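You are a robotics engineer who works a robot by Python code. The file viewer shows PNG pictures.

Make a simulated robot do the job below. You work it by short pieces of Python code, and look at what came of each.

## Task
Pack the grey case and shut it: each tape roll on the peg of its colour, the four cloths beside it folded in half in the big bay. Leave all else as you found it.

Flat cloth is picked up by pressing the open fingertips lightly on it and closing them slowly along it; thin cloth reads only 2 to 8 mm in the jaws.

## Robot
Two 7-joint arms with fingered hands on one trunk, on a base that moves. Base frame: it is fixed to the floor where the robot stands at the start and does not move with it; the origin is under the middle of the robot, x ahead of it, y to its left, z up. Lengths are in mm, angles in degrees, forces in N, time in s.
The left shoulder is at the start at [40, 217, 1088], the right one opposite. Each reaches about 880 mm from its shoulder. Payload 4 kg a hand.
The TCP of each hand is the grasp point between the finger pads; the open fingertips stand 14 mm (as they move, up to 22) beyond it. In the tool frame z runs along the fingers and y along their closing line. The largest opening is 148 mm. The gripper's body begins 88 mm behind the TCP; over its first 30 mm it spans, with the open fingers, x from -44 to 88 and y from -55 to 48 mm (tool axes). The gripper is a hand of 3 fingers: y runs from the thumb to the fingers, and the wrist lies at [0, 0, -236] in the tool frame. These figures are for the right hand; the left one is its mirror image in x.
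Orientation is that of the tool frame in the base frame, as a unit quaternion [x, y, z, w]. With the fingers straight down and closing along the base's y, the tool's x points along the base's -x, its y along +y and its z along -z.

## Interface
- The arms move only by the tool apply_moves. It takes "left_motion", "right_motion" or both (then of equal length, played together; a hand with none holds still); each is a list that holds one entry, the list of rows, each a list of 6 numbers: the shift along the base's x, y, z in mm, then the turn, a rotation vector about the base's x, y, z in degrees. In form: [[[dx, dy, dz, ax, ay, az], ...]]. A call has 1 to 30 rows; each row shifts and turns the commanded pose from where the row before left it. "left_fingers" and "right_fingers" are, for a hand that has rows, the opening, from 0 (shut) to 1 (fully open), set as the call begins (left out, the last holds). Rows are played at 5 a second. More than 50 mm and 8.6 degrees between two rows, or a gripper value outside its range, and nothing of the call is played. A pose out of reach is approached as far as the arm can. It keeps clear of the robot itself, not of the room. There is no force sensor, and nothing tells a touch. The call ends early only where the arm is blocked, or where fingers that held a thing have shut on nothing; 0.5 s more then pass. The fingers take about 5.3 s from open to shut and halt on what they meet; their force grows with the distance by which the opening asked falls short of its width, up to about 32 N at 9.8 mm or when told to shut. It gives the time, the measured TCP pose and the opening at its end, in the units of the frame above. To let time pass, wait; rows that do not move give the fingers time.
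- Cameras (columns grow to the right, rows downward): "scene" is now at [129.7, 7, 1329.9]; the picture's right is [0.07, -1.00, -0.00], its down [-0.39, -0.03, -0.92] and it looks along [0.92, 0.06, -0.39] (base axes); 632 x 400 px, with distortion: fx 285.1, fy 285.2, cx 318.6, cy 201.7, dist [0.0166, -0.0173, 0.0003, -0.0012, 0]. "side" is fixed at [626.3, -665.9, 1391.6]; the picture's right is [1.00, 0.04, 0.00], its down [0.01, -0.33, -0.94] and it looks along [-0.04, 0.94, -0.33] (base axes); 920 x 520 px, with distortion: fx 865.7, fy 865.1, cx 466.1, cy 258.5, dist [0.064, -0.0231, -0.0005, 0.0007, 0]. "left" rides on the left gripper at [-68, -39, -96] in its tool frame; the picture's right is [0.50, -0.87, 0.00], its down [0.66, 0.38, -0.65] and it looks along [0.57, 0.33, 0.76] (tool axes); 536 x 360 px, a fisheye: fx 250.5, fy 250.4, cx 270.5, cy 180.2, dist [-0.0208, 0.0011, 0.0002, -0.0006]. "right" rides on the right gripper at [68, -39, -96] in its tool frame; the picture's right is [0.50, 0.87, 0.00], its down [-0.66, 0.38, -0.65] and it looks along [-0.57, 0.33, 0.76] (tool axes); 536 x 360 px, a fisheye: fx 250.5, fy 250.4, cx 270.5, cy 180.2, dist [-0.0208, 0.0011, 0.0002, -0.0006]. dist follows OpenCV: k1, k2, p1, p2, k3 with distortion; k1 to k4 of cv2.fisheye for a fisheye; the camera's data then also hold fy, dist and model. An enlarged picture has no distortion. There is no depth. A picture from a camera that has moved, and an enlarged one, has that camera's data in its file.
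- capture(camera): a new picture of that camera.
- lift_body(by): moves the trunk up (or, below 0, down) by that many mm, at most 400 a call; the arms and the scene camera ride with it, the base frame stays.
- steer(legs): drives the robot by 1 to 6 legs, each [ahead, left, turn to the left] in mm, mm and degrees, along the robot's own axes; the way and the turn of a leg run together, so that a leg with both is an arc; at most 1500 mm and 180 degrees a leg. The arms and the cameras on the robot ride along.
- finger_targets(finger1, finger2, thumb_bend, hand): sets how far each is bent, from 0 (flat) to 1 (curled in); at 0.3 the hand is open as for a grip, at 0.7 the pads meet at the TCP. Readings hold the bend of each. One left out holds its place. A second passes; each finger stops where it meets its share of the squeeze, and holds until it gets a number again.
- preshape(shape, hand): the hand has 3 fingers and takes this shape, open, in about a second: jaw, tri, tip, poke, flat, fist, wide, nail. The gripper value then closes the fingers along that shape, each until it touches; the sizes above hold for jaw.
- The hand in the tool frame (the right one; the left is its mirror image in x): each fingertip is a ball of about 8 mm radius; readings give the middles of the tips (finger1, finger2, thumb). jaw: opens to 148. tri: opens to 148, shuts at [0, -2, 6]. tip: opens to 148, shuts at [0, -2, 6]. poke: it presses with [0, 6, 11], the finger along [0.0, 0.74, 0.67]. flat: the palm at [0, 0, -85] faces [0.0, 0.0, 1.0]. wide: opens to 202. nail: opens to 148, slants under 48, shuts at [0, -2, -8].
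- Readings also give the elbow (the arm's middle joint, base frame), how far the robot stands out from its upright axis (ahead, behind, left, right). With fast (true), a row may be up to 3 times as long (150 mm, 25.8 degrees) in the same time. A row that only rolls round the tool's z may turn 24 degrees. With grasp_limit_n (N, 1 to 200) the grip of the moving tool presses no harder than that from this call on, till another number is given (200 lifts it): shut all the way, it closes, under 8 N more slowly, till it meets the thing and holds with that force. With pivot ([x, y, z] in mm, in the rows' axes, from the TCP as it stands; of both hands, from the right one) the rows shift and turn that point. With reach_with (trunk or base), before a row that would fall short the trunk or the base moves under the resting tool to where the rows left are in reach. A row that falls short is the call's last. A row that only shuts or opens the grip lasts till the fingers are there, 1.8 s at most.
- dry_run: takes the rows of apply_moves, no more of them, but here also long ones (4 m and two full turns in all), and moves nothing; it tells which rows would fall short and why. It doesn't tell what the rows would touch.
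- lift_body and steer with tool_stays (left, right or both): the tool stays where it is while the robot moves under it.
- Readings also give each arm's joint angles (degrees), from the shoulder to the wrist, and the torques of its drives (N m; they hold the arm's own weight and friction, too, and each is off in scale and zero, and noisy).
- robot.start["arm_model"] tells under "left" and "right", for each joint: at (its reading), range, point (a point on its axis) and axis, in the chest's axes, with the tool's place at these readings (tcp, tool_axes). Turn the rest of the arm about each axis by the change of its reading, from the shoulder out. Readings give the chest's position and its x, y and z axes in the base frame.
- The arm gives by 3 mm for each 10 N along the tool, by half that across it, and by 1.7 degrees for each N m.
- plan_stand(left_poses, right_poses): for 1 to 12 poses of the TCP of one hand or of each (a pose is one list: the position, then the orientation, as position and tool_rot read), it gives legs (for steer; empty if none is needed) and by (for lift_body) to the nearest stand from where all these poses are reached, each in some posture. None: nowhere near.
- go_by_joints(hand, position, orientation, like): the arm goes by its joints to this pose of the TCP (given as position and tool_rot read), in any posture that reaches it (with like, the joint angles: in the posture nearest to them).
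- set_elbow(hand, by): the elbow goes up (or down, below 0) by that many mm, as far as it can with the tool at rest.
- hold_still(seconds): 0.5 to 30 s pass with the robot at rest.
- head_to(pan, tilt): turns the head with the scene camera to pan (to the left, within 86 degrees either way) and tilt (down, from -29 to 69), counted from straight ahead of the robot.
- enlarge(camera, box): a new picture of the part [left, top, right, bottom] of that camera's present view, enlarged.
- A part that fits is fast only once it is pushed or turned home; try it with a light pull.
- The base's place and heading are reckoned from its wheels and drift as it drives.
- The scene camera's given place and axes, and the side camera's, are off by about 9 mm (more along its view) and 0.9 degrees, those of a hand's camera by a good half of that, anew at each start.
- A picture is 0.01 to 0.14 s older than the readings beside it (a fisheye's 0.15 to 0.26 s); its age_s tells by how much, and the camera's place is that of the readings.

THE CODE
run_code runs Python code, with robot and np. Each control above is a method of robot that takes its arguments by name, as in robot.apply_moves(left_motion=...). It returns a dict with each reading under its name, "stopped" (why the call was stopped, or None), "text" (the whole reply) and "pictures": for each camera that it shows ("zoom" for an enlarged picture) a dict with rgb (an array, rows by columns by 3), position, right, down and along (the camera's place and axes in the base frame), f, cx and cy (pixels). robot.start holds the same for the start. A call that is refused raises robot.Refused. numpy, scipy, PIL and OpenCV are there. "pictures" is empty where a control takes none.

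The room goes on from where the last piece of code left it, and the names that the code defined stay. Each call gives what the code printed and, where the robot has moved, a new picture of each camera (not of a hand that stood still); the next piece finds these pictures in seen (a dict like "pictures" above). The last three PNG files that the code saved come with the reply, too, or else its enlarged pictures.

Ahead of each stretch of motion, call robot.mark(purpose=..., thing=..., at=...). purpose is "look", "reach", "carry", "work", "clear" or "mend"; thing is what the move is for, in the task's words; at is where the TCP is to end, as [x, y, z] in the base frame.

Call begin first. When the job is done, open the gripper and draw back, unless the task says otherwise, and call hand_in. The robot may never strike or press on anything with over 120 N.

Request:
begin()

```text
The code runs in /workdir/runs/start0.
clock: 0.0
left_position: [499.3, 201.0, 1202.4]
left_tool_rot: [-0.001, 1.0, 0.0, 0.0]
left_width: 148.0
left_shape: jaw
left_bend: [0.3, 0.3, 0.3]
left_fingertips: [[-71.4, 40.9, 5.5], [71.1, 41.5, 6.2], [0.3, -81.6, 5.8]]
left_joint angles: [138.4, 24.7, -112.7, 65.9, -102.8, 137.6, -103.6]
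left_joint torques: [17.21, -2.34, 5.81, -3.62, 0.13, 0.02, -0.04]
left_elbow: [277.0, 344.0, 1338.0]
right_position: [359.3, -133.3, 1178.5]
right_tool_rot: [0.002, 1.0, 0.001, -0.001]
right_width: 148.0
right_shape: jaw
right_bend: [0.3, 0.3, 0.3]
right_fingertips: [[71.0, 41.2, 6.4], [-71.0, 41.8, 6.0], [0.2, -81.5, 6.4]]
right_joint angles: [129.6, 31.1, -80.1, 100.7, -104.6, 142.6, 114.6]
right_joint torques: [13.15, -4.25, 3.58, -4.66, 0.35, 0.17, -0.02]
right_elbow: [290.0, -380.0, 1301.0]
trunk travel left (down, up): [-258.0, 248.0]
robot x, y, heading: [4.0, 1.0, 0.0]
stands out: [590.0, 280.0, 420.0, 450.0]
chest position: [4.5, 0.0, 1087.6]
chest axes: [[1.0, 0.0, -0.0042], [0.0, 1.0, 0.0], [0.0042, 0.0, 1.0]]
head pan, tilt: [3.8, 22.8]
at 0 s; pictures: scene, right, left, side
```

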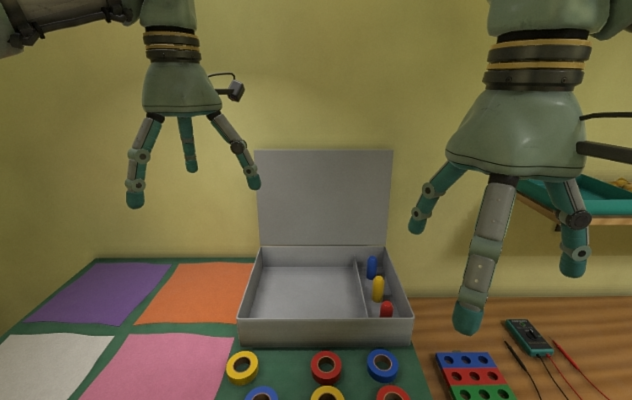

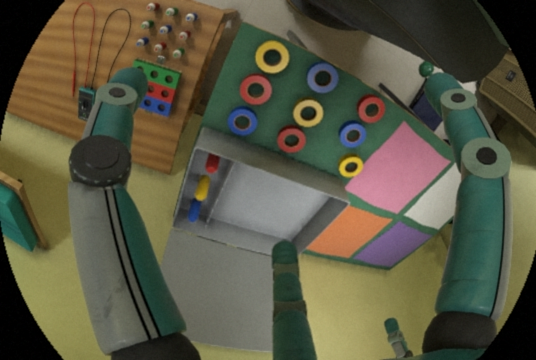

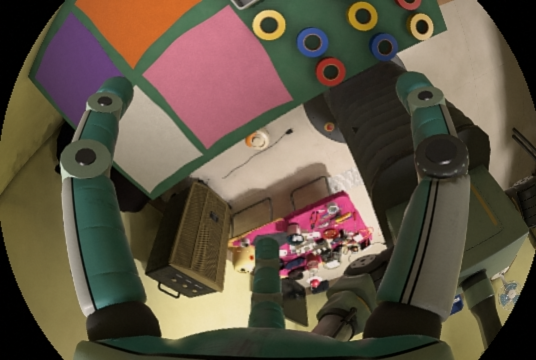

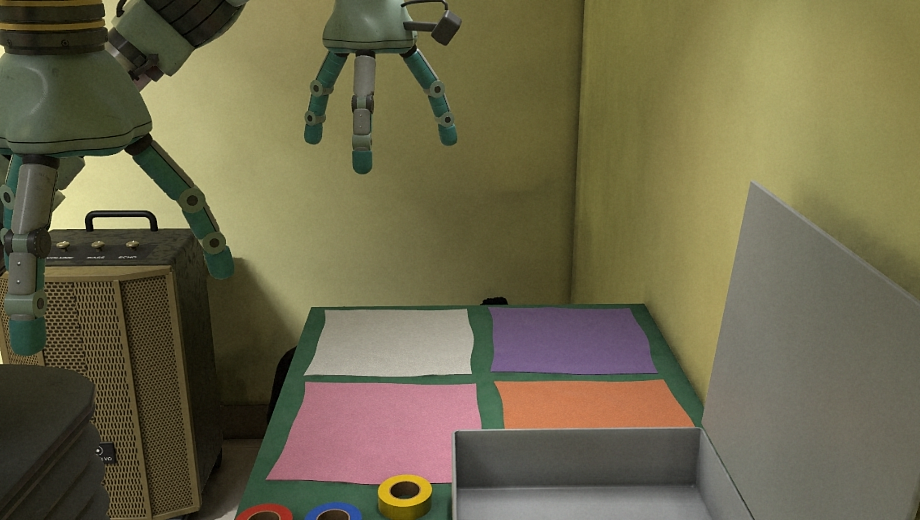

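```python
import json
s=robot.start
print(s.keys())
for k,p in s['pictures'].items():
    print(k,{a:(b if a!='rgb' else b.shape) for a,b in p.items()})
print(json.dumps(s['arm_model'],default=str))
import os; print(os.listdir('.'))
```

```text
dict_keys(['stopped', 'text', 'clock', 'left_position', 'left_tool_rot', 'left_width', 'left_shape', 'left_bend', 'left_fingertips', 'left_joint angles', 'left_joint torques', 'left_elbow', 'right_position', 'right_tool_rot', 'right_width', 'right_shape', 'right_bend', 'right_fingertips', 'right_joint angles', 'right_joint torques', 'right_elbow', 'trunk travel left (down, up)', 'robot x, y, heading', 'stands out', 'chest position', 'chest axes', 'head pan, tilt', 'pictures', 'arm_model'])
scene {'position': array([ 129.7,    7. , 1329.9]), 'right': array([ 6.680e-02, -9.978e-01, -2.000e-04]), 'down': array([-0.3911, -0.026 , -0.92  ]), 'along': array([ 0.9179,  0.0615, -0.392 ]), 'f': 285.1, 'cx': 318.6, 'cy': 201.7, 'fy': 285.2, 'dist': array([ 0.0166, -0.0173,  0.0003, -0.0012,  0.    ]), 'model': 'radial', 'age_s': 0.032, 'rgb': (400, 632, 3)}
right {'position': array([ 291.6, -172. , 1275.2]), 'right': array([-0.498 ,  0.8672,  0.0024]), 'down': array([0.6576, 0.3758, 0.653 ]), 'along': array([ 0.5653,  0.3268, -0.7574]), 'f': 250.5, 'cx': 270.5, 'cy': 180.2, 'fy': 250.4, 'dist': array([-0.0208,  0.0011,  0.0002, -0.0006]), 'model': 'fisheye', 'age_s': 0.195, 'rgb': (360, 536, 3)}
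left {'position': array([ 567.7,  161.5, 1299.5]), 'right': array([-4.983e-01, -8.670e-01, -8.000e-04]), 'down': array([-0.6562,  0.3766,  0.6539]), 'along': array([-0.5666,  0.3264, -0.7565]), 'f': 250.5, 'cx': 270.5, 'cy': 180.2, 'fy': 250.4, 'dist': array([-0.0208,  0.0011,  0.0002, -0.0006]), 'model': 'fisheye', 'age_s': 0.18, 'rgb': (360, 536, 3)}
side {'position': array([ 626.3, -665.9, 1391.6]), 'right': array([0.9991, 0.0417, 0.    ]), 'down': array([ 0.0139, -0.3336, -0.9426]), 'along': array([-0.0393,  0.9418, -0.3339]), 'f': 865.7, 'cx': 466.1, 'cy': 258.5, 'fy': 865.1, 'dist': array([ 0.064 , -0.0231, -0.0005,  0.0007,  0.    ]), 'model': 'radial', 'age_s': 0.118, 'rgb': (520, 920, 3)}
{"left": {"at": [138.41, 24.7, -112.73, 65.85, -102.79, 137.61, -103.59], "range": [[-66.0, 170.0], [-23.0, 147.0], [-147.0, 147.0], [2.0, 144.0], [-164.0, 164.0], [-164.0, 164.0], [-172.0, 172.0]], "point": [[35.5, 146.4, 1.0], [35.5, 216.5, 1.0], [101.2, 262.3, 75.7], [271.1, 343.9, 251.1], [346.8, 312.9, 296.9], [487.1, 200.7, 355.5], [487.6, 200.8, 300.5]], "axis": [[0.0, -1.0, 0.0], [-0.7506, 0.0, 0.6607], [-0.6003, -0.4178, -0.682], [0.5857, 0.351, -0.7306], [-0.7425, 0.5938, -0.31], [-0.2092, 0.8411, 0.4988], [-0.0089, -0.0005, 1.0]], "slides": [false, false, false, false, false, false, false], "tcp": [489.2, 200.9, 119.8], "tool_axes": [[-1.0, -0.0016, -0.0089], [-0.0016, 1.0, 0.0005], [0.0089, 0.0005, -1.0]]}, "right": {"at": [129.57, 31.11, -80.12, 100.69, -104.63, 142.65, 114.61], "range": [[-66.0, 170.0], [-23.0, 147.0], [-147.0, 147.0], [2.0, 144.0], [-164.0, 164.0], [-164.0, 164.0], [-172.0, 172.0]], "point": [[35.5, -146.5, 1.0], [35.5, -216.6, 1.0], [107.5, -273.2, 61.0], [284.1, -380.0, 214.9], [318.8, -308.3, 264.6], [348.0, -133.7, 330.4], [348.3, -133.6, 275.4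]], "axis": [[0.0, -1.0, 0.0], [0.6402, 0.0, -0.7682], [0.6577, -0.5167, 0.5481], [-0.6989, -0.147, 0.7], [0.1542, 0.9247, 0.3481], [-0.3552, 0.7889, -0.5014], [0.0065, 0.0014, -1.0]], "slides": [false, false, false, false, false, false, false], "tcp": [349.5, -133.3, 94.7], "tool_axes": [[-1.0, 0.0027, -0.0065], [0.0026, 1.0, 0.0014], [0.0065, 0.0014, -1.0]]}}
['now.json', '.link', '.new', '.mark', '.shown', 'printed.txt', 'pics']
at 0 s; pictures: none, as the robot has not moved
```

```python
robot.mark(purpose="look", thing="the case, tape rolls and cloths", at=[359,-133,1178])
r=robot.head_to(pan=8, tilt=48)
print(r['text'])
```

```text
clock: 1.3
left_position: [499.3, 200.9, 1202.2]
left_tool_rot: [-0.001, 1.0, 0.0, 0.0]
left_width: 148.0
left_shape: jaw
left_bend: [0.3, 0.3, 0.3]
left_fingertips: [[-71.4, 40.9, 5.5], [71.1, 41.5, 6.2], [0.3, -81.6, 5.8]]
left_joint angles: [138.4, 24.7, -112.8, 65.8, -102.8, 137.6, -103.6]
left_joint torques: [16.84, -2.74, 5.81, -3.69, 0.13, 0.04, -0.04]
left_elbow: [277.0, 344.0, 1337.0]
right_position: [359.7, -133.3, 1178.4]
right_tool_rot: [0.002, 1.0, 0.001, -0.002]
right_width: 148.0
right_shape: jaw
right_bend: [0.3, 0.3, 0.3]
right_fingertips: [[71.0, 41.2, 6.4], [-71.0, 41.8, 6.0], [0.2, -81.5, 6.4]]
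right_joint angles: [129.6, 31.1, -80.2, 100.6, -104.6, 142.7, 114.5]
right_joint torques: [13.13, -4.17, 3.69, -4.62, 0.36, 0.18, 0.0]
right_elbow: [290.0, -380.0, 1301.0]
trunk travel left (down, up): [-258.0, 248.0]
robot x, y, heading: [4.0, 1.0, 0.0]
stands out: [590.0, 280.0, 420.0, 450.0]
chest position: [4.6, 0.0, 1087.6]
chest axes: [[1.0, 0.0, -0.0042], [0.0, 1.0, 0.0], [0.0042, 0.0, 1.0]]
head pan, tilt: [8.0, 48.0]
at 1 s; pictures: scene, side
```

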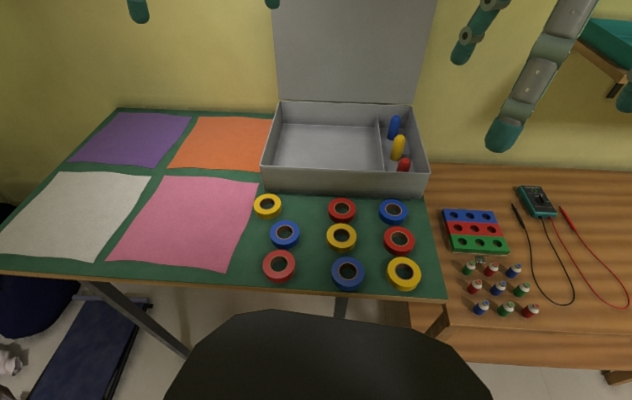

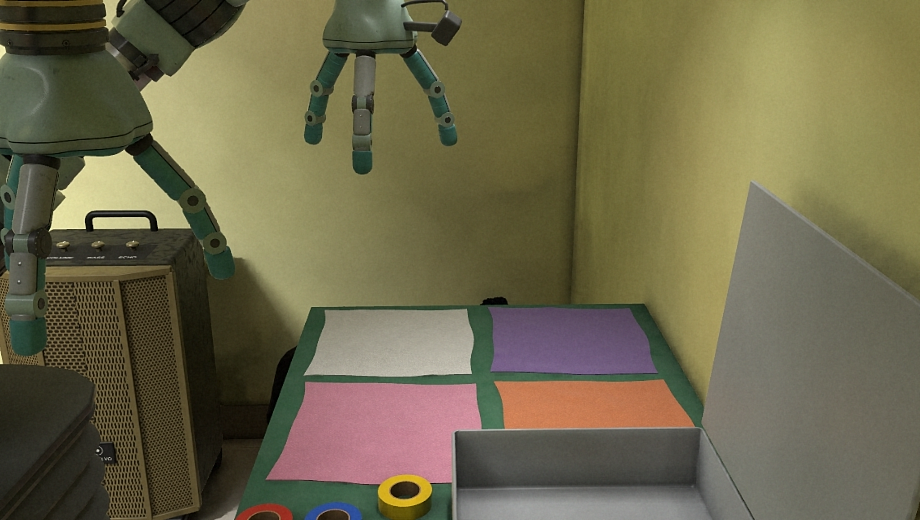

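```python
import cv2
from PIL import Image
from scipy.spatial.transform import Rotation as Rot
np.set_printoptions(precision=1,suppress=True,linewidth=160)
def save(p,name,scale=1):
    im=Image.fromarray(p['rgb'] if isinstance(p,dict) else p)
    if scale!=1: im=im.resize((int(im.width*scale),int(im.height*scale)),Image.LANCZOS)
    im.save(name)
def zoom(cam,box,name=None):
    r=robot.enlarge(camera=cam,box=box); p=r['pictures']['zoom']
    if name: save(p,name)
    return p
S0=dict(seen)
Z={}
Z['case']=zoom('scene',[250,80,450,210],'z_case.png')
Z['rolls']=zoom('scene',[240,180,440,305],'z_rolls.png')
Z['cloths']=zoom('scene',[0,95,290,290],'z_cloths.png')
for k,p in Z.items(): print(k,{a:(b if a!='rgb' else b.shape) for a,b in p.items()})
```

```text
case {'position': array([ 111.9,   12.2, 1287.1]), 'right': array([ 0.1, -1. , -0. ]), 'down': array([-0.7, -0.1, -0.7]), 'along': array([ 0.7,  0.1, -0.7]), 'f': 869.4, 'cx': 220.1, 'cy': 370.3, 'age_s': 0.025, 'rgb': (396, 632, 3)}
rolls {'position': array([ 111.9,   12.2, 1287.1]), 'right': array([ 0.1, -1. , -0. ]), 'down': array([-0.7, -0.1, -0.7]), 'along': array([ 0.7,  0.1, -0.7]), 'f': 902.0, 'cx': 248.2, 'cy': 69.0, 'age_s': 0.025, 'rgb': (396, 632, 3)}
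cloths {'position': array([ 111.9,   12.2, 1287.1]), 'right': array([ 0.1, -1. , -0. ]), 'down': array([-0.7, -0.1, -0.7]), 'along': array([ 0.7,  0.1, -0.7]), 'f': 574.5, 'cx': 667.9, 'cy': 216.9, 'age_s': 0.025, 'rgb': (396, 632, 3)}
at 1 s; pictures: z_case.png, z_rolls.png, z_cloths.png
```

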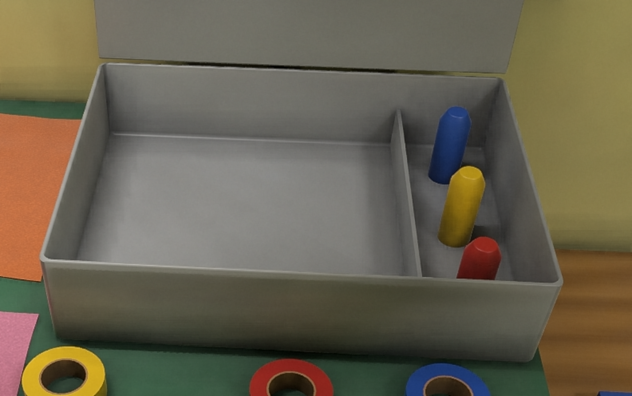

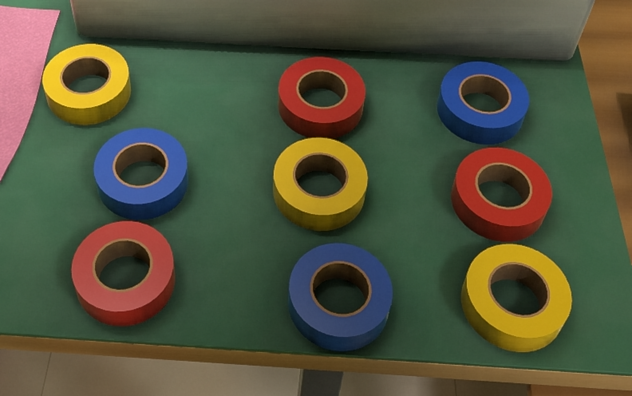

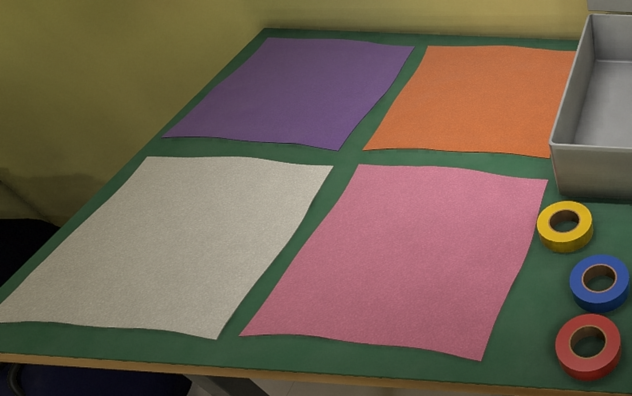

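```python
np.set_printoptions(precision=3,suppress=True,linewidth=160)
H0={}
for c in ['left','right','side','scene']:
    H0[c]=robot.capture(camera=c)['pictures'][c]
Z['side1']=zoom('side',[230,280,730,520],'z1.png')
Z['r1']=zoom('right',[160,10,420,270],'z2.png')
Z['l1']=zoom('left',[20,0,450,210],'z3.png')
for k in ['side1','r1','l1']:
    p=Z[k]; print(k,{a:(b if a!='rgb' else b.shape) for a,b in p.items()})
```

```text
side1 {'position': array([ 626.3, -665.9, 1391.6]), 'right': array([0.999, 0.042, 0.   ]), 'down': array([ 0.014, -0.334, -0.943]), 'along': array([-0.039,  0.942, -0.334]), 'f': 1601.2, 'cx': 434.9, 'cy': 33.3, 'age_s': 0.077, 'rgb': (518, 920, 3)}
r1 {'position': array([ 292.1, -172.1, 1275.2]), 'right': array([-0.498,  0.867,  0.003]), 'down': array([0.658, 0.376, 0.652]), 'along': array([ 0.565,  0.327, -0.758]), 'f': 369.2, 'cx': 215.8, 'cy': 369.5, 'age_s': 0.188, 'rgb': (536, 536, 3)}
l1 {'position': array([ 567.9,  161.5, 1299.2]), 'right': array([-0.498, -0.867, -0.   ]), 'down': array([-0.655,  0.377,  0.655]), 'along': array([-0.568,  0.326, -0.756]), 'f': 160.4, 'cx': 343.9, 'cy': 343.9, 'age_s': 0.173, 'rgb': (536, 536, 3)}
at 1 s; pictures: z1.png, z2.png, z3.png
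```

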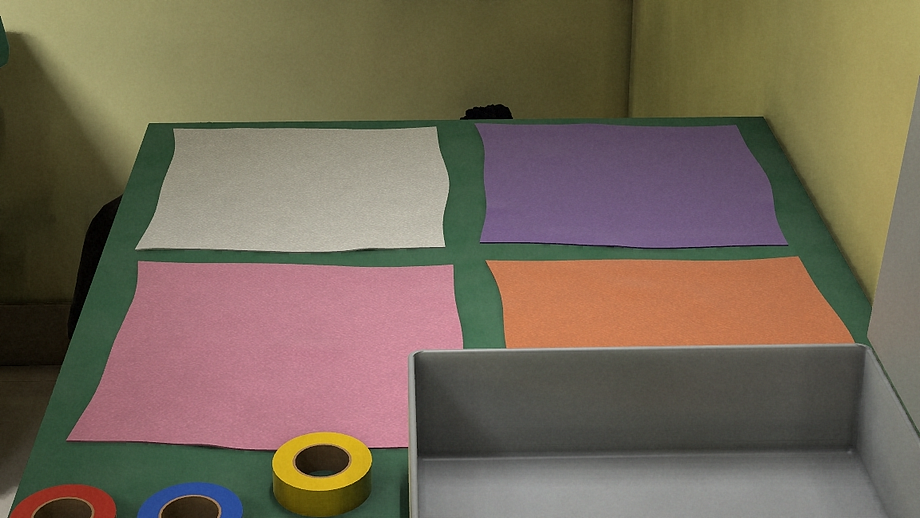

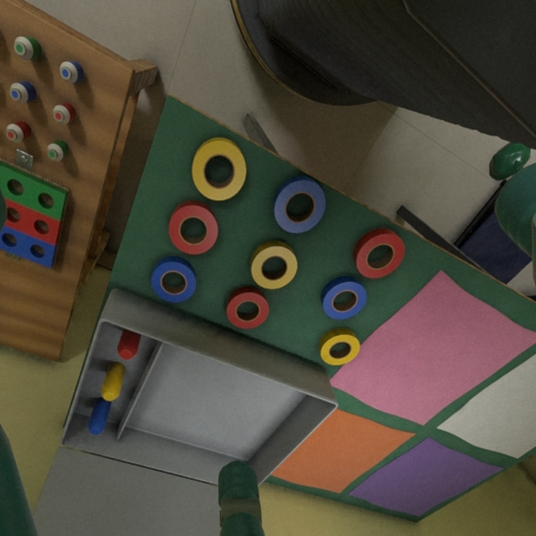

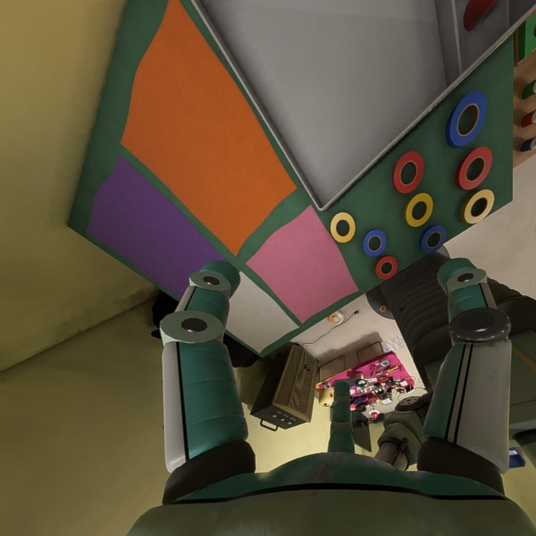

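```python
def Rm(p): return np.array([p['right'],p['down'],p['along']],float)
def ray_cam(p,uv):
    uv=np.array(uv,float).reshape(-1,2)
    K=np.array([[p['f'],0,p['cx']],[0,p.get('fy',p['f']),p['cy']],[0,0,1]])
    if p.get('model')=='fisheye':
        x=(uv[:,0]-p['cx'])/p['f']; y=(uv[:,1]-p['cy'])/p['fy']; td=np.hypot(x,y); k=p['dist']; t=td.copy()
        for _ in range(10): t=td/(1+k[0]*t**2+k[1]*t**4+k[2]*t**6+k[3]*t**8)
        s=np.sin(t)/np.maximum(td,1e-9); d=np.c_[x*s,y*s,np.cos(t)]
    elif p.get('model')=='radial':
        n=cv2.undistortPoints(uv.reshape(-1,1,2),K,np.array(p['dist'])).reshape(-1,2); d=np.c_[n,np.ones(len(n))]
    else:
        d=np.c_[(uv[:,0]-p['cx'])/p['f'],(uv[:,1]-p['cy'])/p['f'],np.ones(len(uv))]
    return d/np.linalg.norm(d,axis=1,keepdims=True)
def proj_cam(p,X):
    X=np.array(X,float).reshape(-1,3)
    if p.get('model')=='fisheye':
        r=np.hypot(X[:,0],X[:,1]); t=np.arctan2(r,X[:,2]); k=p['dist']; td=t*(1+k[0]*t**2+k[1]*t**4+k[2]*t**6+k[3]*t**8)
        return np.c_[p['cx']+p['f']*td*X[:,0]/np.maximum(r,1e-9),p['cy']+p['fy']*td*X[:,1]/np.maximum(r,1e-9)]
    x=X[:,0]/X[:,2]; y=X[:,1]/X[:,2]
    if p.get('model')=='radial':
        k1,k2,p1,p2,k3=p['dist']; r2=x*x+y*y; g=1+k1*r2+k2*r2**2+k3*r2**3
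        x,y=x*g+2*p1*x*y+p2*(r2+2*x*x), y*g+p1*(r2+2*y*y)+2*p2*x*y
    return np.c_[p['cx']+p['f']*x,p['cy']+p.get('fy',p['f'])*y]
CAL={c:np.zeros(6) for c in ['scene','side','left','right']}   # shift (cam axes, mm), turn (cam axes, deg)
def pose(p,cal=None):
    c=(cal or CAL)[p['cam']]; R=Rm(p); U,_,Vt=np.linalg.svd(R); R=U@Vt
    return np.array(p['position'])+R.T@c[:3], Rot.from_rotvec(np.radians(c[3:])).as_matrix().T@R
def proj(p,X,cal=None):
    o,R=pose(p,cal); return proj_cam(p,(np.array(X,float).reshape(-1,3)-o)@R.T)
def rays(p,uv,cal=None):
    o,R=pose(p,cal); return o,ray_cam(p,uv)@R
def onz(p,uv,z):
    o,d=rays(p,uv); X=o+d*((z-o[2])/d[:,2])[:,None]; return X[0] if len(X)==1 else X
def tri(obs):
    A=np.zeros((3,3));b=np.zeros(3)
    for p,uv in obs:
        o,d=rays(p,uv); d=d[0]; M=np.eye(3)-np.outer(d,d); A+=M;b+=M@o
    X=np.linalg.solve(A,b); return X,[float(np.linalg.norm(np.cross(X-rays(p,uv)[0],rays(p,uv)[1][0]))) for p,uv in obs]
def zoom(cam,box,name=None):
    r=robot.enlarge(camera=cam,box=[int(b) for b in box]); p=r['pictures']['zoom']; p['cam']=cam
    if name: save(p,name)
    return p
def cap(cam):
    p=robot.capture(camera=cam)['pictures'][cam]; p['cam']=cam; return p
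for k in ['case','rolls','cloths']: Z[k]['cam']='scene'
Z['side1']['cam']='side';Z['r1']['cam']='right';Z['l1']['cam']='left'
for c in H0: H0[c]['cam']=c
for c in robot.start['pictures']: robot.start['pictures'][c]['cam']=c
sc,sd,rr,ll,cs,ro=Z['cloths'],Z['side1'],Z['r1'],Z['l1'],Z['case'],Z['rolls']
OB={
'pink_nr':[(sc,(482,361)),(sd,(66,441)),(rr,(441,271)),(ll,(359,291))],
'pink_nl':[(sc,(239,335)),(sd,(139,261)),(ll,(303,324))],
'pink_fl':[(sc,(358,164)),(sd,(453,265)),(rr,(423,425)),(ll,(246,263))],
'pink_fr':[(sc,(547,180)),(rr,(330,384)),(ll,(312,206))],
'white_nr':[(sc,(217,339)),(sd,(135,249)),(ll,(299,327))],
'white_fr':[(sc,(333,166)),(sd,(445,247)),(rr,(437,428))],
'white_fl':[(sc,(146,156)),(sd,(436,126))],
'or_nl':[(sc,(363,149)),(sd,(485,260)),(rr,(415,433)),(ll,(236,255))],
'or_fl':[(sc,(427,45)),(sd,(798,256)),(ll,(121,145))],
'pu_nr':[(sc,(339,150)),(sd,(480,242)),(rr,(428,437))],
'pu_fr':[(sc,(415,46)),(sd,(788,245)),(rr,(349,495)),(ll,(119,156))],
'pu_fl':[(sc,(267,38)),(sd,(737,125)),(ll,(87,232))],
'pu_nl':[(sc,(161,137)),(sd,(475,124)),(rr,(504,469))],
'tab_fl':[(sc,(265,28)),(sd,(765,117)),(rr,(417,521)),(ll,(67,224))],
'y1':[(ro,(86,74)),(sd,(322,459)),(rr,(340,350)),(ll,(343,227))],
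'case_nl':[(cs,(43,260)),(sd,(411,352)),(rr,(337,404)),(ll,(321,209))],
}
for k,o in OB.items():
    X,e=tri(o); print(k,X.round(1),np.round(e,1))
```

```text
pink_nr [346.4 227.4 782.2] [2.6 3.8 9.3 9. ]
pink_nl [342.9 471.4 787.1] [2.5 4.1 5.4]
pink_fl [592.1 483.2 781.2] [ 1.6  5.3 10.7  8.7]
pink_fr [597.2 234.9 780.6] [ 2.2 11.3  9.3]
white_nr [336.8 494.2 785. ] [2.6 6.2 6.7]
white_fr [580.3 512.6 783.9] [4.  6.2 8.5]
white_fl [566.8 758.6 788.4] [3.3 3.3]
or_nl [618.7 489.6 782.3] [ 1.7  5.8 11.9 10.5]
or_fl [873.3 511.2 784.2] [3.3 2.3 2.4]
pu_nr [608.9 519.7 785. ] [4.  6.5 8.7]
pu_fr [867.  535.6 781. ] [ 5.8  3.3 11.3  6. ]
pu_fl [859.2 780.7 783.7] [4.1 4.5 1.8]
pu_nl [600.7 769.4 784.7] [3.8 6.7 8.6]
tab_fl [888.9 811.7 776.3] [ 4.4  8.4 15.9  8.1]
y1 [521.3 188.5 798.8] [ 0.6  4.8 10.5 11.9]
case_nl [576.  210.  864.1] [ 1.1  4.7  9.6 11. ]
at 1 s; pictures: none, as the robot has not moved
```

```python
def tips(r,h):
    R=Rot.from_quat(r[h+'_tool_rot']); return np.array(r[h+'_position'])+R.apply(np.array(r[h+'_fingertips']))
st=robot.start
def crops(p,X,half=20,sc=6,rad=8):
    out=[]
    uv=proj(p,X); o,R=pose(p)
    for (u,v),x in zip(uv,X):
        u0,v0=int(round(u))-half,int(round(v))-half
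        M=np.array([[sc,0,-(u0)*sc],[0,sc,-(v0)*sc]],float)
        im=cv2.warpAffine(p['rgb'],M,(2*half*sc,2*half*sc),flags=cv2.INTER_CUBIC)
        d=(x-o)/np.linalg.norm(x-o); a=np.cross(d,[0.3,0.2,1]);a/=np.linalg.norm(a);b=np.cross(d,a)
        t=np.linspace(0,2*np.pi,40); c=proj(p,x+rad*(np.outer(np.cos(t),a)+np.outer(np.sin(t),b)))
        c=(c-[u0,v0])*sc
        cv2.polylines(im,[c.round().astype(np.int32)],True,(255,0,0),1)
        cv2.putText(im,f"{u:.1f},{v:.1f}",(3,12),0,0.45,(255,255,255),1)
        out.append(im)
    return out
TL,TR=tips(st,'left'),tips(st,'right')
P=st['pictures']
a=crops(P['scene'],np.r_[TL,TR],half=25,sc=6)
save(np.vstack([np.hstack(a[:3]),np.hstack(a[3:])]),'a.png')
a=crops(P['side'],np.r_[TL,TR],half=37,sc=4)
save(np.vstack([np.hstack(a[:3]),np.hstack(a[3:])]),'b.png')
a=crops(P['left'],TL,half=37,sc=4)+crops(P['right'],TR,half=37,sc=4)
save(np.vstack([np.hstack(a[:3]),np.hstack(a[3:])]),'c.png')
```

```text
at 1 s; pictures: a.png, b.png, c.png
```

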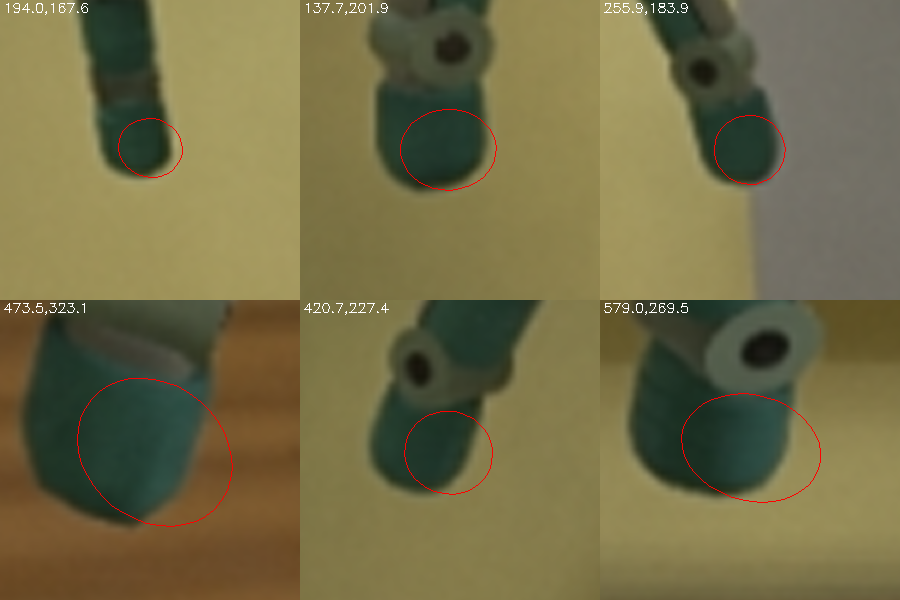

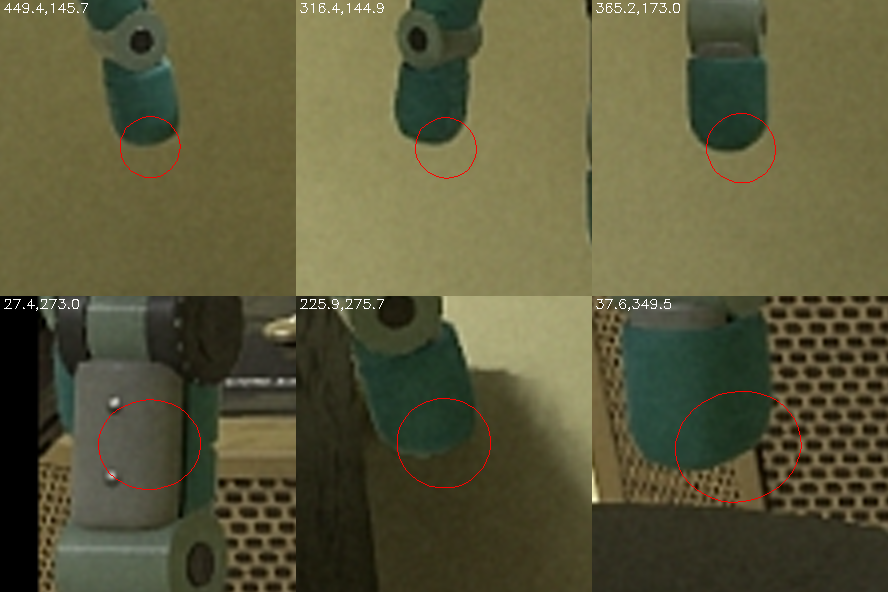

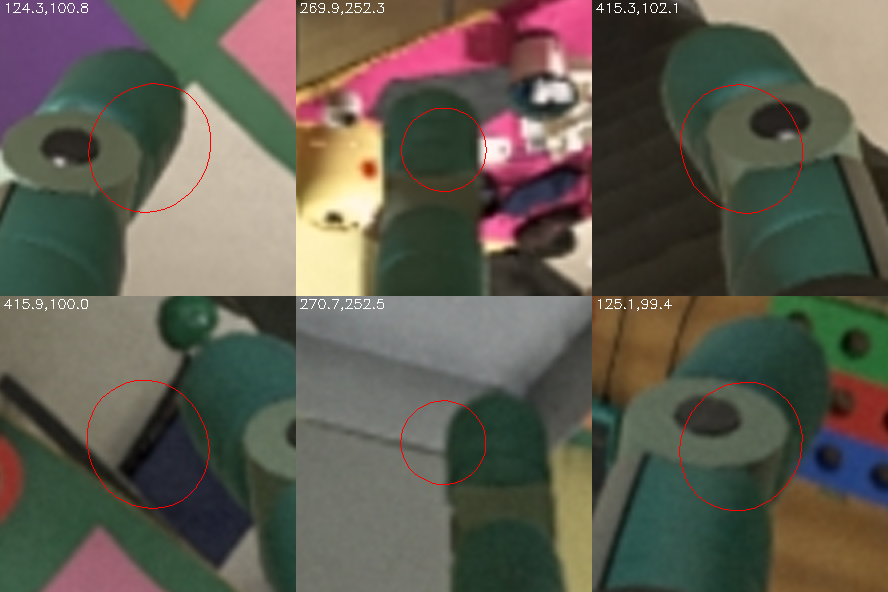

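```python
from scipy.optimize import least_squares
KN=[]  # known 3d points
for uv,X in zip([(191.7,167.3),(134.7,201.9),(254.1,183.7),(465.8,322.9),(416.2,227.1),(571.5,268.5)],np.r_[TL,TR]): KN.append((P['scene'],uv,X,1.0))
for uv,X in zip([(447.9,137.5),(312.4,136.2),(361.7,165),(221.4,267.5),(27.4,341.3)],np.r_[TL,TR[1:]]): KN.append((P['side'],uv,X,1.0))
for uv,X in zip([(117.1,91.3),(266.9,247.5),(411.6,87.1)],TL): KN.append((P['left'],uv,X,1.0))
for uv,X in zip([(439.6,88.5),(283.9,250.5),(131.1,83.4)],TR): KN.append((P['right'],uv,X,1.0))
FLAT=[k for k in OB if k not in('y1','case_nl')]
cams=['scene','side','left','right']
SIG={'scene':[5,5,8,.55,.55,.55],'side':[5,5,8,.55,.55,.55],'left':[3,3,5,.35,.35,.35],'right':[3,3,5,.35,.35,.35]}
def perp(p,uv,X,cal):
    o,R=pose(p,cal); d=ray_cam(p,uv)[0]; x=R@(X-o); e=x-d*np.linalg.norm(x)
    return e,np.linalg.norm(x)
def bundle(verbose=True):
    keys=list(OB); X0=np.array([tri(OB[k])[0] for k in keys])
    def f(v):
        cal={c:v[6*i:6*i+6] for i,c in enumerate(cams)}; zt=v[24]; X=v[25:].reshape(-1,3); r=[]
        for c in cams: r+=list(cal[c]/SIG[c])
        for p,uv,x,s in KN:
            e,dist=perp(p,uv,x,cal); r+=list(e/np.hypot(s,dist*0.5/p['f']))
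        for k,x in zip(keys,X):
            for p,uv in OB[k]:
                e,dist=perp(p,uv,x,cal); r+=list(e/np.hypot(0.4,dist*0.9/p['f']))
            if k in FLAT: r.append((x[2]-zt)/1.5)
        return np.array(r)
    v0=np.r_[np.concatenate([CAL[c] for c in cams]),783,X0.ravel()]
    s=least_squares(f,v0,loss='soft_l1',f_scale=1.5)
    for i,c in enumerate(cams): CAL[c]=s.x[6*i:6*i+6]
    cov=np.linalg.inv(s.jac.T@s.jac); sd_=np.sqrt(np.diag(cov))
    if verbose:
        for i,c in enumerate(cams): print(c,CAL[c].round(2),sd_[6*i:6*i+6].round(2))
        print('zt',s.x[24],sd_[24],'cost',s.cost)
        for k,x in zip(keys,s.x[25:].reshape(-1,3)): print(k,x.round(1),[round(float(np.linalg.norm(perp(p,uv,x,CAL)[0])),1) for p,uv in OB[k]])
        print([round(float(np.linalg.norm(perp(p,uv,x,CAL)[0])),1) for p,uv,x,_ in KN])
    return dict(zip(keys,s.x[25:].reshape(-1,3)))
PT=bundle()
```

```text
scene [ 2.56  0.23 -2.33  0.07  0.22 -0.11] [1.53 1.19 1.1  0.17 0.19 0.13]
side [ 3.36  2.22  5.84 -0.33 -0.08 -0.15] [2.23 1.8  2.36 0.12 0.14 0.14]
left [ 2.86  5.1   3.51  0.05 -0.06  0.51] [0.92 0.87 1.05 0.2  0.2  0.22]
right [-8.81  3.43  9.12 -0.21 -0.09  0.24] [0.87 0.8  1.07 0.16 0.14 0.2 ]
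zt 780.5885383435468 2.0850863251798977 cost 25.162241164004904
pink_nr [350.3 223.  780.6] [0.5, 0.1, 1.8, 3.2]
pink_nl [343.5 472.4 780.5] [0.3, 0.2, 3.5]
pink_fl [595.2 477.8 780.3] [0.6, 0.1, 1.1, 1.0]
pink_fr [599.2 229.6 781.8] [0.9, 3.4, 1.9]
white_nr [336.3 491.7 780.7] [0.3, 0.1, 2.0]
white_fr [587.5 508.6 780.2] [0.3, 0.1, 0.2]
white_fl [569.6 757.9 780.6] [0.5, 0.2]
or_nl [620.9 484.2 781.5] [0.9, 0.5, 2.2, 2.5]
or_fl [873.  506.  780.6] [0.9, 0.2, 2.4]
pu_nr [616.1 516.2 781.1] [0.3, 0.3, 0.5]
pu_fr [868.1 525.5 780.6] [1.3, 0.4, 3.7, 4.8]
pu_fl [859.6 775.7 780. ] [1.0, 0.2, 1.9]
pu_nl [607.1 765.3 780.5] [0.9, 0.3, 2.3]
tab_fl [889.6 798.9 779.2] [1.3, 0.5, 6.2, 1.2]
y1 [523.1 183.6 799.2] [0.2, 0.3, 0.7, 2.1]
case_nl [577.6 205.1 863.8] [0.6, 0.5, 1.0, 1.6]
[0.7, 0.6, 1.2, 0.9, 0.6, 0.8, 0.4, 1.3, 0.5, 0.9, 0.6, 0.1, 0.1, 0.7, 0.6, 0.1, 0.4]
at 1 s; pictures: none, as the robot has not moved
```

```python
def ortho(p,x0,x1,y0,y1,z,s=1.0,grid=50):
    xs=np.arange(x1,x0,-1/s); ys=np.arange(y1,y0,-1/s)
    YY,XX=np.meshgrid(ys,xs); X=np.c_[XX.ravel(),YY.ravel(),np.full(XX.size,z)]
    uv=proj(p,X).astype(np.float32).reshape(len(xs),len(ys),2)
    im=cv2.remap(p['rgb'],uv[...,0],uv[...,1],cv2.INTER_CUBIC)
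    if grid:
        ov=im.copy()
        for x in np.arange(np.ceil(x0/grid)*grid,x1,grid):
            v=int(round((x1-x)*s)); cv2.line(ov,(0,v),(im.shape[1],v),(255,255,255),1); cv2.putText(im,str(int(x)),(2,v-2),0,0.38,(255,255,0),1);cv2.putText(ov,str(int(x)),(2,v-2),0,0.38,(255,255,0),1)
        for y in np.arange(np.ceil(y0/grid)*grid,y1,grid):
            u=int(round((y1-y)*s)); cv2.line(ov,(u,0),(u,im.shape[0]),(255,255,255),1); cv2.putText(im,str(int(y)),(u+2,11),0,0.38,(255,255,0),1);cv2.putText(ov,str(int(y)),(u+2,11),0,0.38,(255,255,0),1)
        im=cv2.addWeighted(im,0.7,ov,0.3,0)
    return im
save(ortho(H0['scene'],280,950,-250,850,780.5,1.0),'a.png')
Z['peg']=zoom('scene',[350,95,450,185]); save(Z['peg'],'b.png',1.5)
Z['pegr']=zoom('right',[165,120,255,245]); save(Z['pegr'],'c.png',1.5)
print(Z['peg']['rgb'].shape,Z['pegr']['rgb'].shape)
```

```text
(396, 632, 3) (536, 536, 3)
at 1 s; pictures: a.png, b.png, c.png
```

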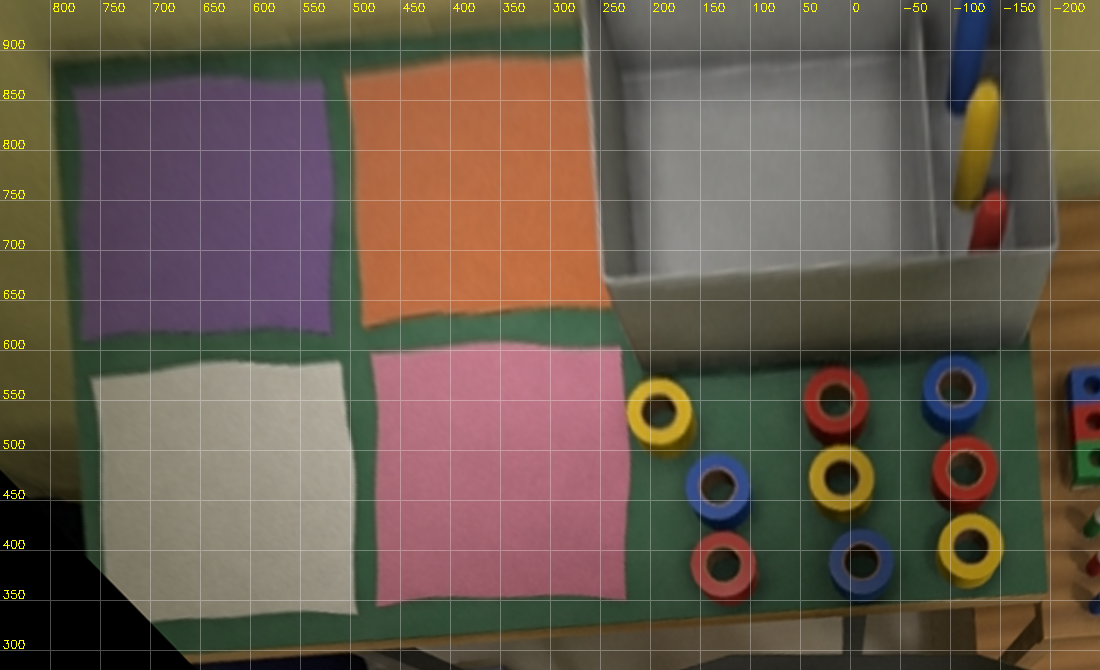

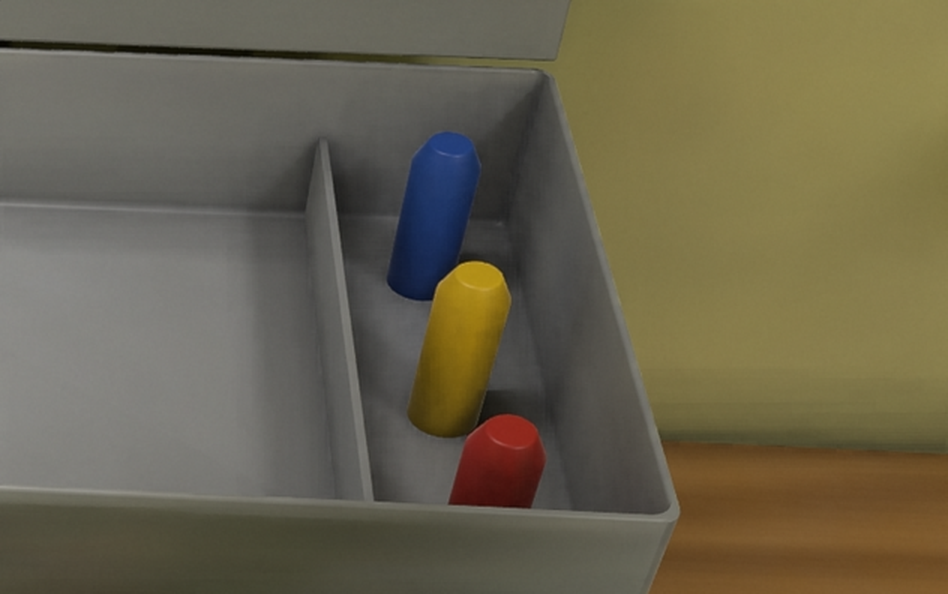

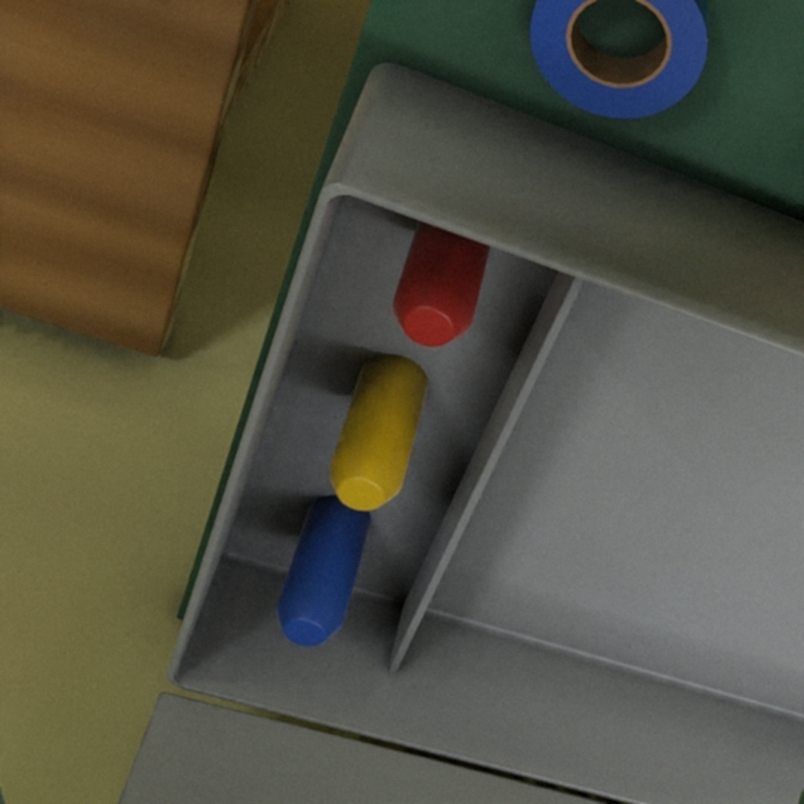

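```python
pg,pr=Z['peg'],Z['pegr']
def d15(u,v): return ((u+.5)/1.5-.5,(v+.5)/1.5-.5)
OB['peg_b']=[(pg,d15(449,143)),(pr,d15(305,632))]
OB['peg_y']=[(pg,d15(479,275)),(pr,d15(360,494))]
OB['peg_r']=[(pg,d15(512,431)),(pr,d15(429,326))]
OB['case_nr']=[(pg,d15(675,517)),(pr,d15(330,187))]
OB['case_fr']=[(pg,d15(548,71)),(pr,d15(175,682))]
OB['div_f']=[(pg,d15(323,140)),(pr,d15(394,670))]
OB['lid_r']=[(pg,d15(556,58)),(pr,d15(161,693))]
OB['floor_fr']=[(pg,d15(507,222)),(pr,d15(228,555))]
# roll rings by ellipse fit of the light cardboard core rim
def ringfit(p,X,rad=16.0,dbg=None):
    # radial search for the outer edge of the core rim (colour -> cardboard), on the roll's top plane
    X=np.array(X,float)
    for it in range(3):
        th=np.linspace(0,2*np.pi,72,endpoint=False); rs=np.arange(rad-4,rad+6,0.1)
        Q=X+np.stack([np.outer(np.cos(th),rs),np.outer(np.sin(th),rs),np.zeros((72,len(rs)))],-1)
        uv=proj(p,Q.reshape(-1,3)).astype(np.float32).reshape(72,len(rs),2)
        im=cv2.remap(p['rgb'],uv[...,0],uv[...,1],cv2.INTER_LINEAR).astype(float)
        ref=np.median(im[:,-8:],axis=1)[:,None]
        dd=np.linalg.norm(im-ref,axis=2); pts=[]
        for i in range(72):
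            thr=0.5*np.median(np.sort(dd[i])[-45:])*0.7
            j=np.where(dd[i]>thr)[0]
            if len(j): pts.append(Q[i,j[-1],:2])
        pts=np.array(pts)
        s=least_squares(lambda v:np.linalg.norm(pts-v[:2],axis=1)-v[2],[X[0],X[1],rad],loss='soft_l1',f_scale=0.3)
        X[:2]=s.x[:2]; rad=s.x[2]
    return X,rad,np.median(np.abs(s.fun))
Z['rolls_r']=zoom('right',[215,30,395,190],'a.png'); rr2=Z['rolls_r']
names=['y1','r1','b1','b2','y2','r2','r3','b3','y3']
uv0=[(86,74),(322,88),(484,93),(140,164),(321,175),(504,185),(122,264),(341,288),(519,289)]
for n,uv in zip(names,uv0):
    X=onz(ro,uv,799.5); A,ra,ea=ringfit(ro,X); B,rb,eb=ringfit(rr2,X)
    print(n,A.round(1),round(ra,1),round(ea,2),B.round(1),round(rb,1),round(eb,2))
    o=[(ro,tuple(proj(ro,A)[0])),(rr2,tuple(proj(rr2,B)[0]))]
    if n=='y1': o+=[(sd,(322,459))]
    OB[n]=o
PT=bundle()
```

```text
y1 [521.8 183.9 799.5] 17.6 0.1 [523.  182.3 799.5] 17.7 0.07
r1 [532.9  13.6 799.5] 18.6 0.07 [535.4  12.2 799.5] 18.0 0.13
b1 [ 544.7 -101.5  799.5] 18.9 0.11 [ 546.8 -103.2  799.5] 19.1 0.06
b2 [449.7 127.4 799.5] 18.8 0.09 [450.9 126.  799.5] 19.1 0.08
y2 [458.3   8.2 799.5] 17.7 0.09 [459.6   6.7 799.5] 17.9 0.06
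r2 [ 466.8 -110.9  799.5] 18.6 0.08 [ 469.3 -113.1  799.5] 17.7 0.12
r3 [375.7 122.4 799.5] 17.5 0.1 [375.8 121.4 799.5] 18.1 0.16
b3 [377.9 -10.8 799.5] 18.7 0.06 [378.9 -12.4 799.5] 18.1 0.05
y3 [ 392.4 -116.1  799.5] 17.8 0.09 [ 393.9 -117.8  799.5] 17.7 0.08
scene [ 2.34  0.71 -2.58  0.15  0.26 -0.16] [1.44 1.14 0.99 0.16 0.18 0.13]
side [ 3.36  2.17  5.71 -0.33 -0.07 -0.16] [2.23 1.8  2.36 0.12 0.14 0.14]
left [ 2.82  5.2   3.44  0.11 -0.04  0.49] [0.92 0.88 1.06 0.21 0.2  0.22]
right [-8.92  3.59  9.55 -0.13 -0.04  0.43] [0.85 0.78 0.92 0.14 0.13 0.15]
zt 780.7901156166355 2.0556639190941364 cost 27.030754098360227
pink_nr [350.4 222.9 780.7] [0.6, 0.2, 2.4, 2.8]
pink_nl [343.6 472.  780.6] [0.2, 0.2, 3.3]
pink_fl [595.3 477.6 780.5] [0.6, 0.1, 0.9, 1.0]
pink_fr [599.4 229.4 782. ] [1.0, 3.6, 1.8]
white_nr [336.4 491.3 780.8] [0.4, 0.2, 2.1]
white_fr [587.7 508.4 780.4] [0.3, 0.2, 0.5]
white_fl [569.6 757.6 780.8] [0.3, 0.1]
or_nl [621.  484.  781.8] [0.9, 0.4, 2.0, 2.7]
or_fl [873.1 505.9 780.9] [1.1, 0.3, 2.4]
pu_nr [616.2 515.9 781.3] [0.3, 0.3, 0.3]
pu_fr [868.2 525.3 780.8] [1.3, 0.4, 3.1, 4.9]
pu_fl [859.7 775.6 780.2] [0.9, 0.2, 1.9]
pu_nl [607.2 765.  780.7] [0.8, 0.4, 3.1]
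tab_fl [889.7 798.6 779.5] [1.3, 0.5, 5.8, 1.1]
y1 [523.1 184.1 798.8] [0.2, 0.7, 0.3]
case_nl [577.7 205.  864. ] [0.5, 0.5, 0.9, 1.9]
peg_b [ 840.2 -109.2  855.3] [0.4, 0.4]
peg_y [ 745.6 -116.5  856.3] [0.0, 0.0]
peg_r [ 651.  -122.9  857.2] [0.1, 0.1]
case_nr [ 607.2 -172.4  862.4] [0.2, 0.2]
case_fr [ 884.1 -150.5  867.6] [0.0, 0.0]
div_f [879.2 -60.3 829.5] [0.3, 0.3]
lid_r [ 891.8 -153.9  869.6] [0.1, 0.1]
floor_fr [ 879.3 -149.   795.3] [0.4, 0.4]
r1 [535.9  13.4 796.9] [0.1, 0.1]
b1 [ 547.  -102.4  797.6] [0.2, 0.3]
b2 [451.1 127.6 798. ] [0.0, 0.1]
y2 [459.6   7.9 798.1] [0.1, 0.2]
r2 [ 469.5 -112.1  796.4] [0.1, 0.1]
r3 [375.5 121.9 800.2] [0.1, 0.2]
b3 [378.6 -11.1 798.6] [0.1, 0.2]
y3 [ 393.4 -116.8  798.4] [0.1, 0.2]
[0.7, 0.8, 1.2, 1.0, 0.6, 0.8, 0.5, 1.4, 0.5, 0.9, 0.6, 0.1, 0.1, 0.7, 0.5, 0.3, 0.4]
at 1 s; pictures: a.png
```

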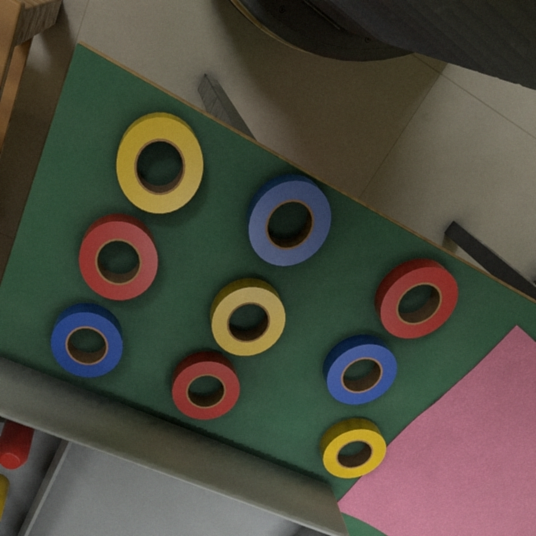

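```python
Z['lbody']=zoom('left',[290,40,520,330]); save(Z['lbody'],'a.png',1.6)
Z['rbody']=zoom('right',[250,0,520,130]); save(Z['rbody'],'b.png',1.6)
Z['sbody']=zoom('scene',[0,230,632,400]); save(Z['sbody'],'c.png',1.6)
qd=[0,1,0,0]
for nm,pos in [('red',[651,-123,860]),('yel',[746,-116,860]),('blue',[840,-109,860])]:
    r=robot.plan_stand(right_poses=[pos+qd]); print(nm,r['text'])
r=robot.plan_stand(right_poses=[[840,-109,860]+qd,[393,-117,800]+qd,[376,122,800]+qd]); print(r['text'])
r=robot.plan_stand(left_poses=[[735,190,800]+qd],right_poses=[[745,-10,800]+qd]); print(r['text'])
r=robot.plan_stand(left_poses=[[740,745,795]+qd],right_poses=[[745,545,795]+qd]); print(r['text'])
```

```text
red legs: [[0.0, 0.0, 30.0]]
by: 0.0
yel legs: [[75.0, 75.0, 0.0], [0.0, 0.0, 30.0]]
by: 0.0
blue legs: [[75.0, -75.0, 0.0], [0.0, 0.0, 60.0]]
by: 0.0
legs: [[75.0, -75.0, 0.0], [0.0, 0.0, 60.0]]
by: 200.0
legs: None
by: None
legs: None
by: None
at 1 s; pictures: scene, side, a.png, b.png, c.png
```

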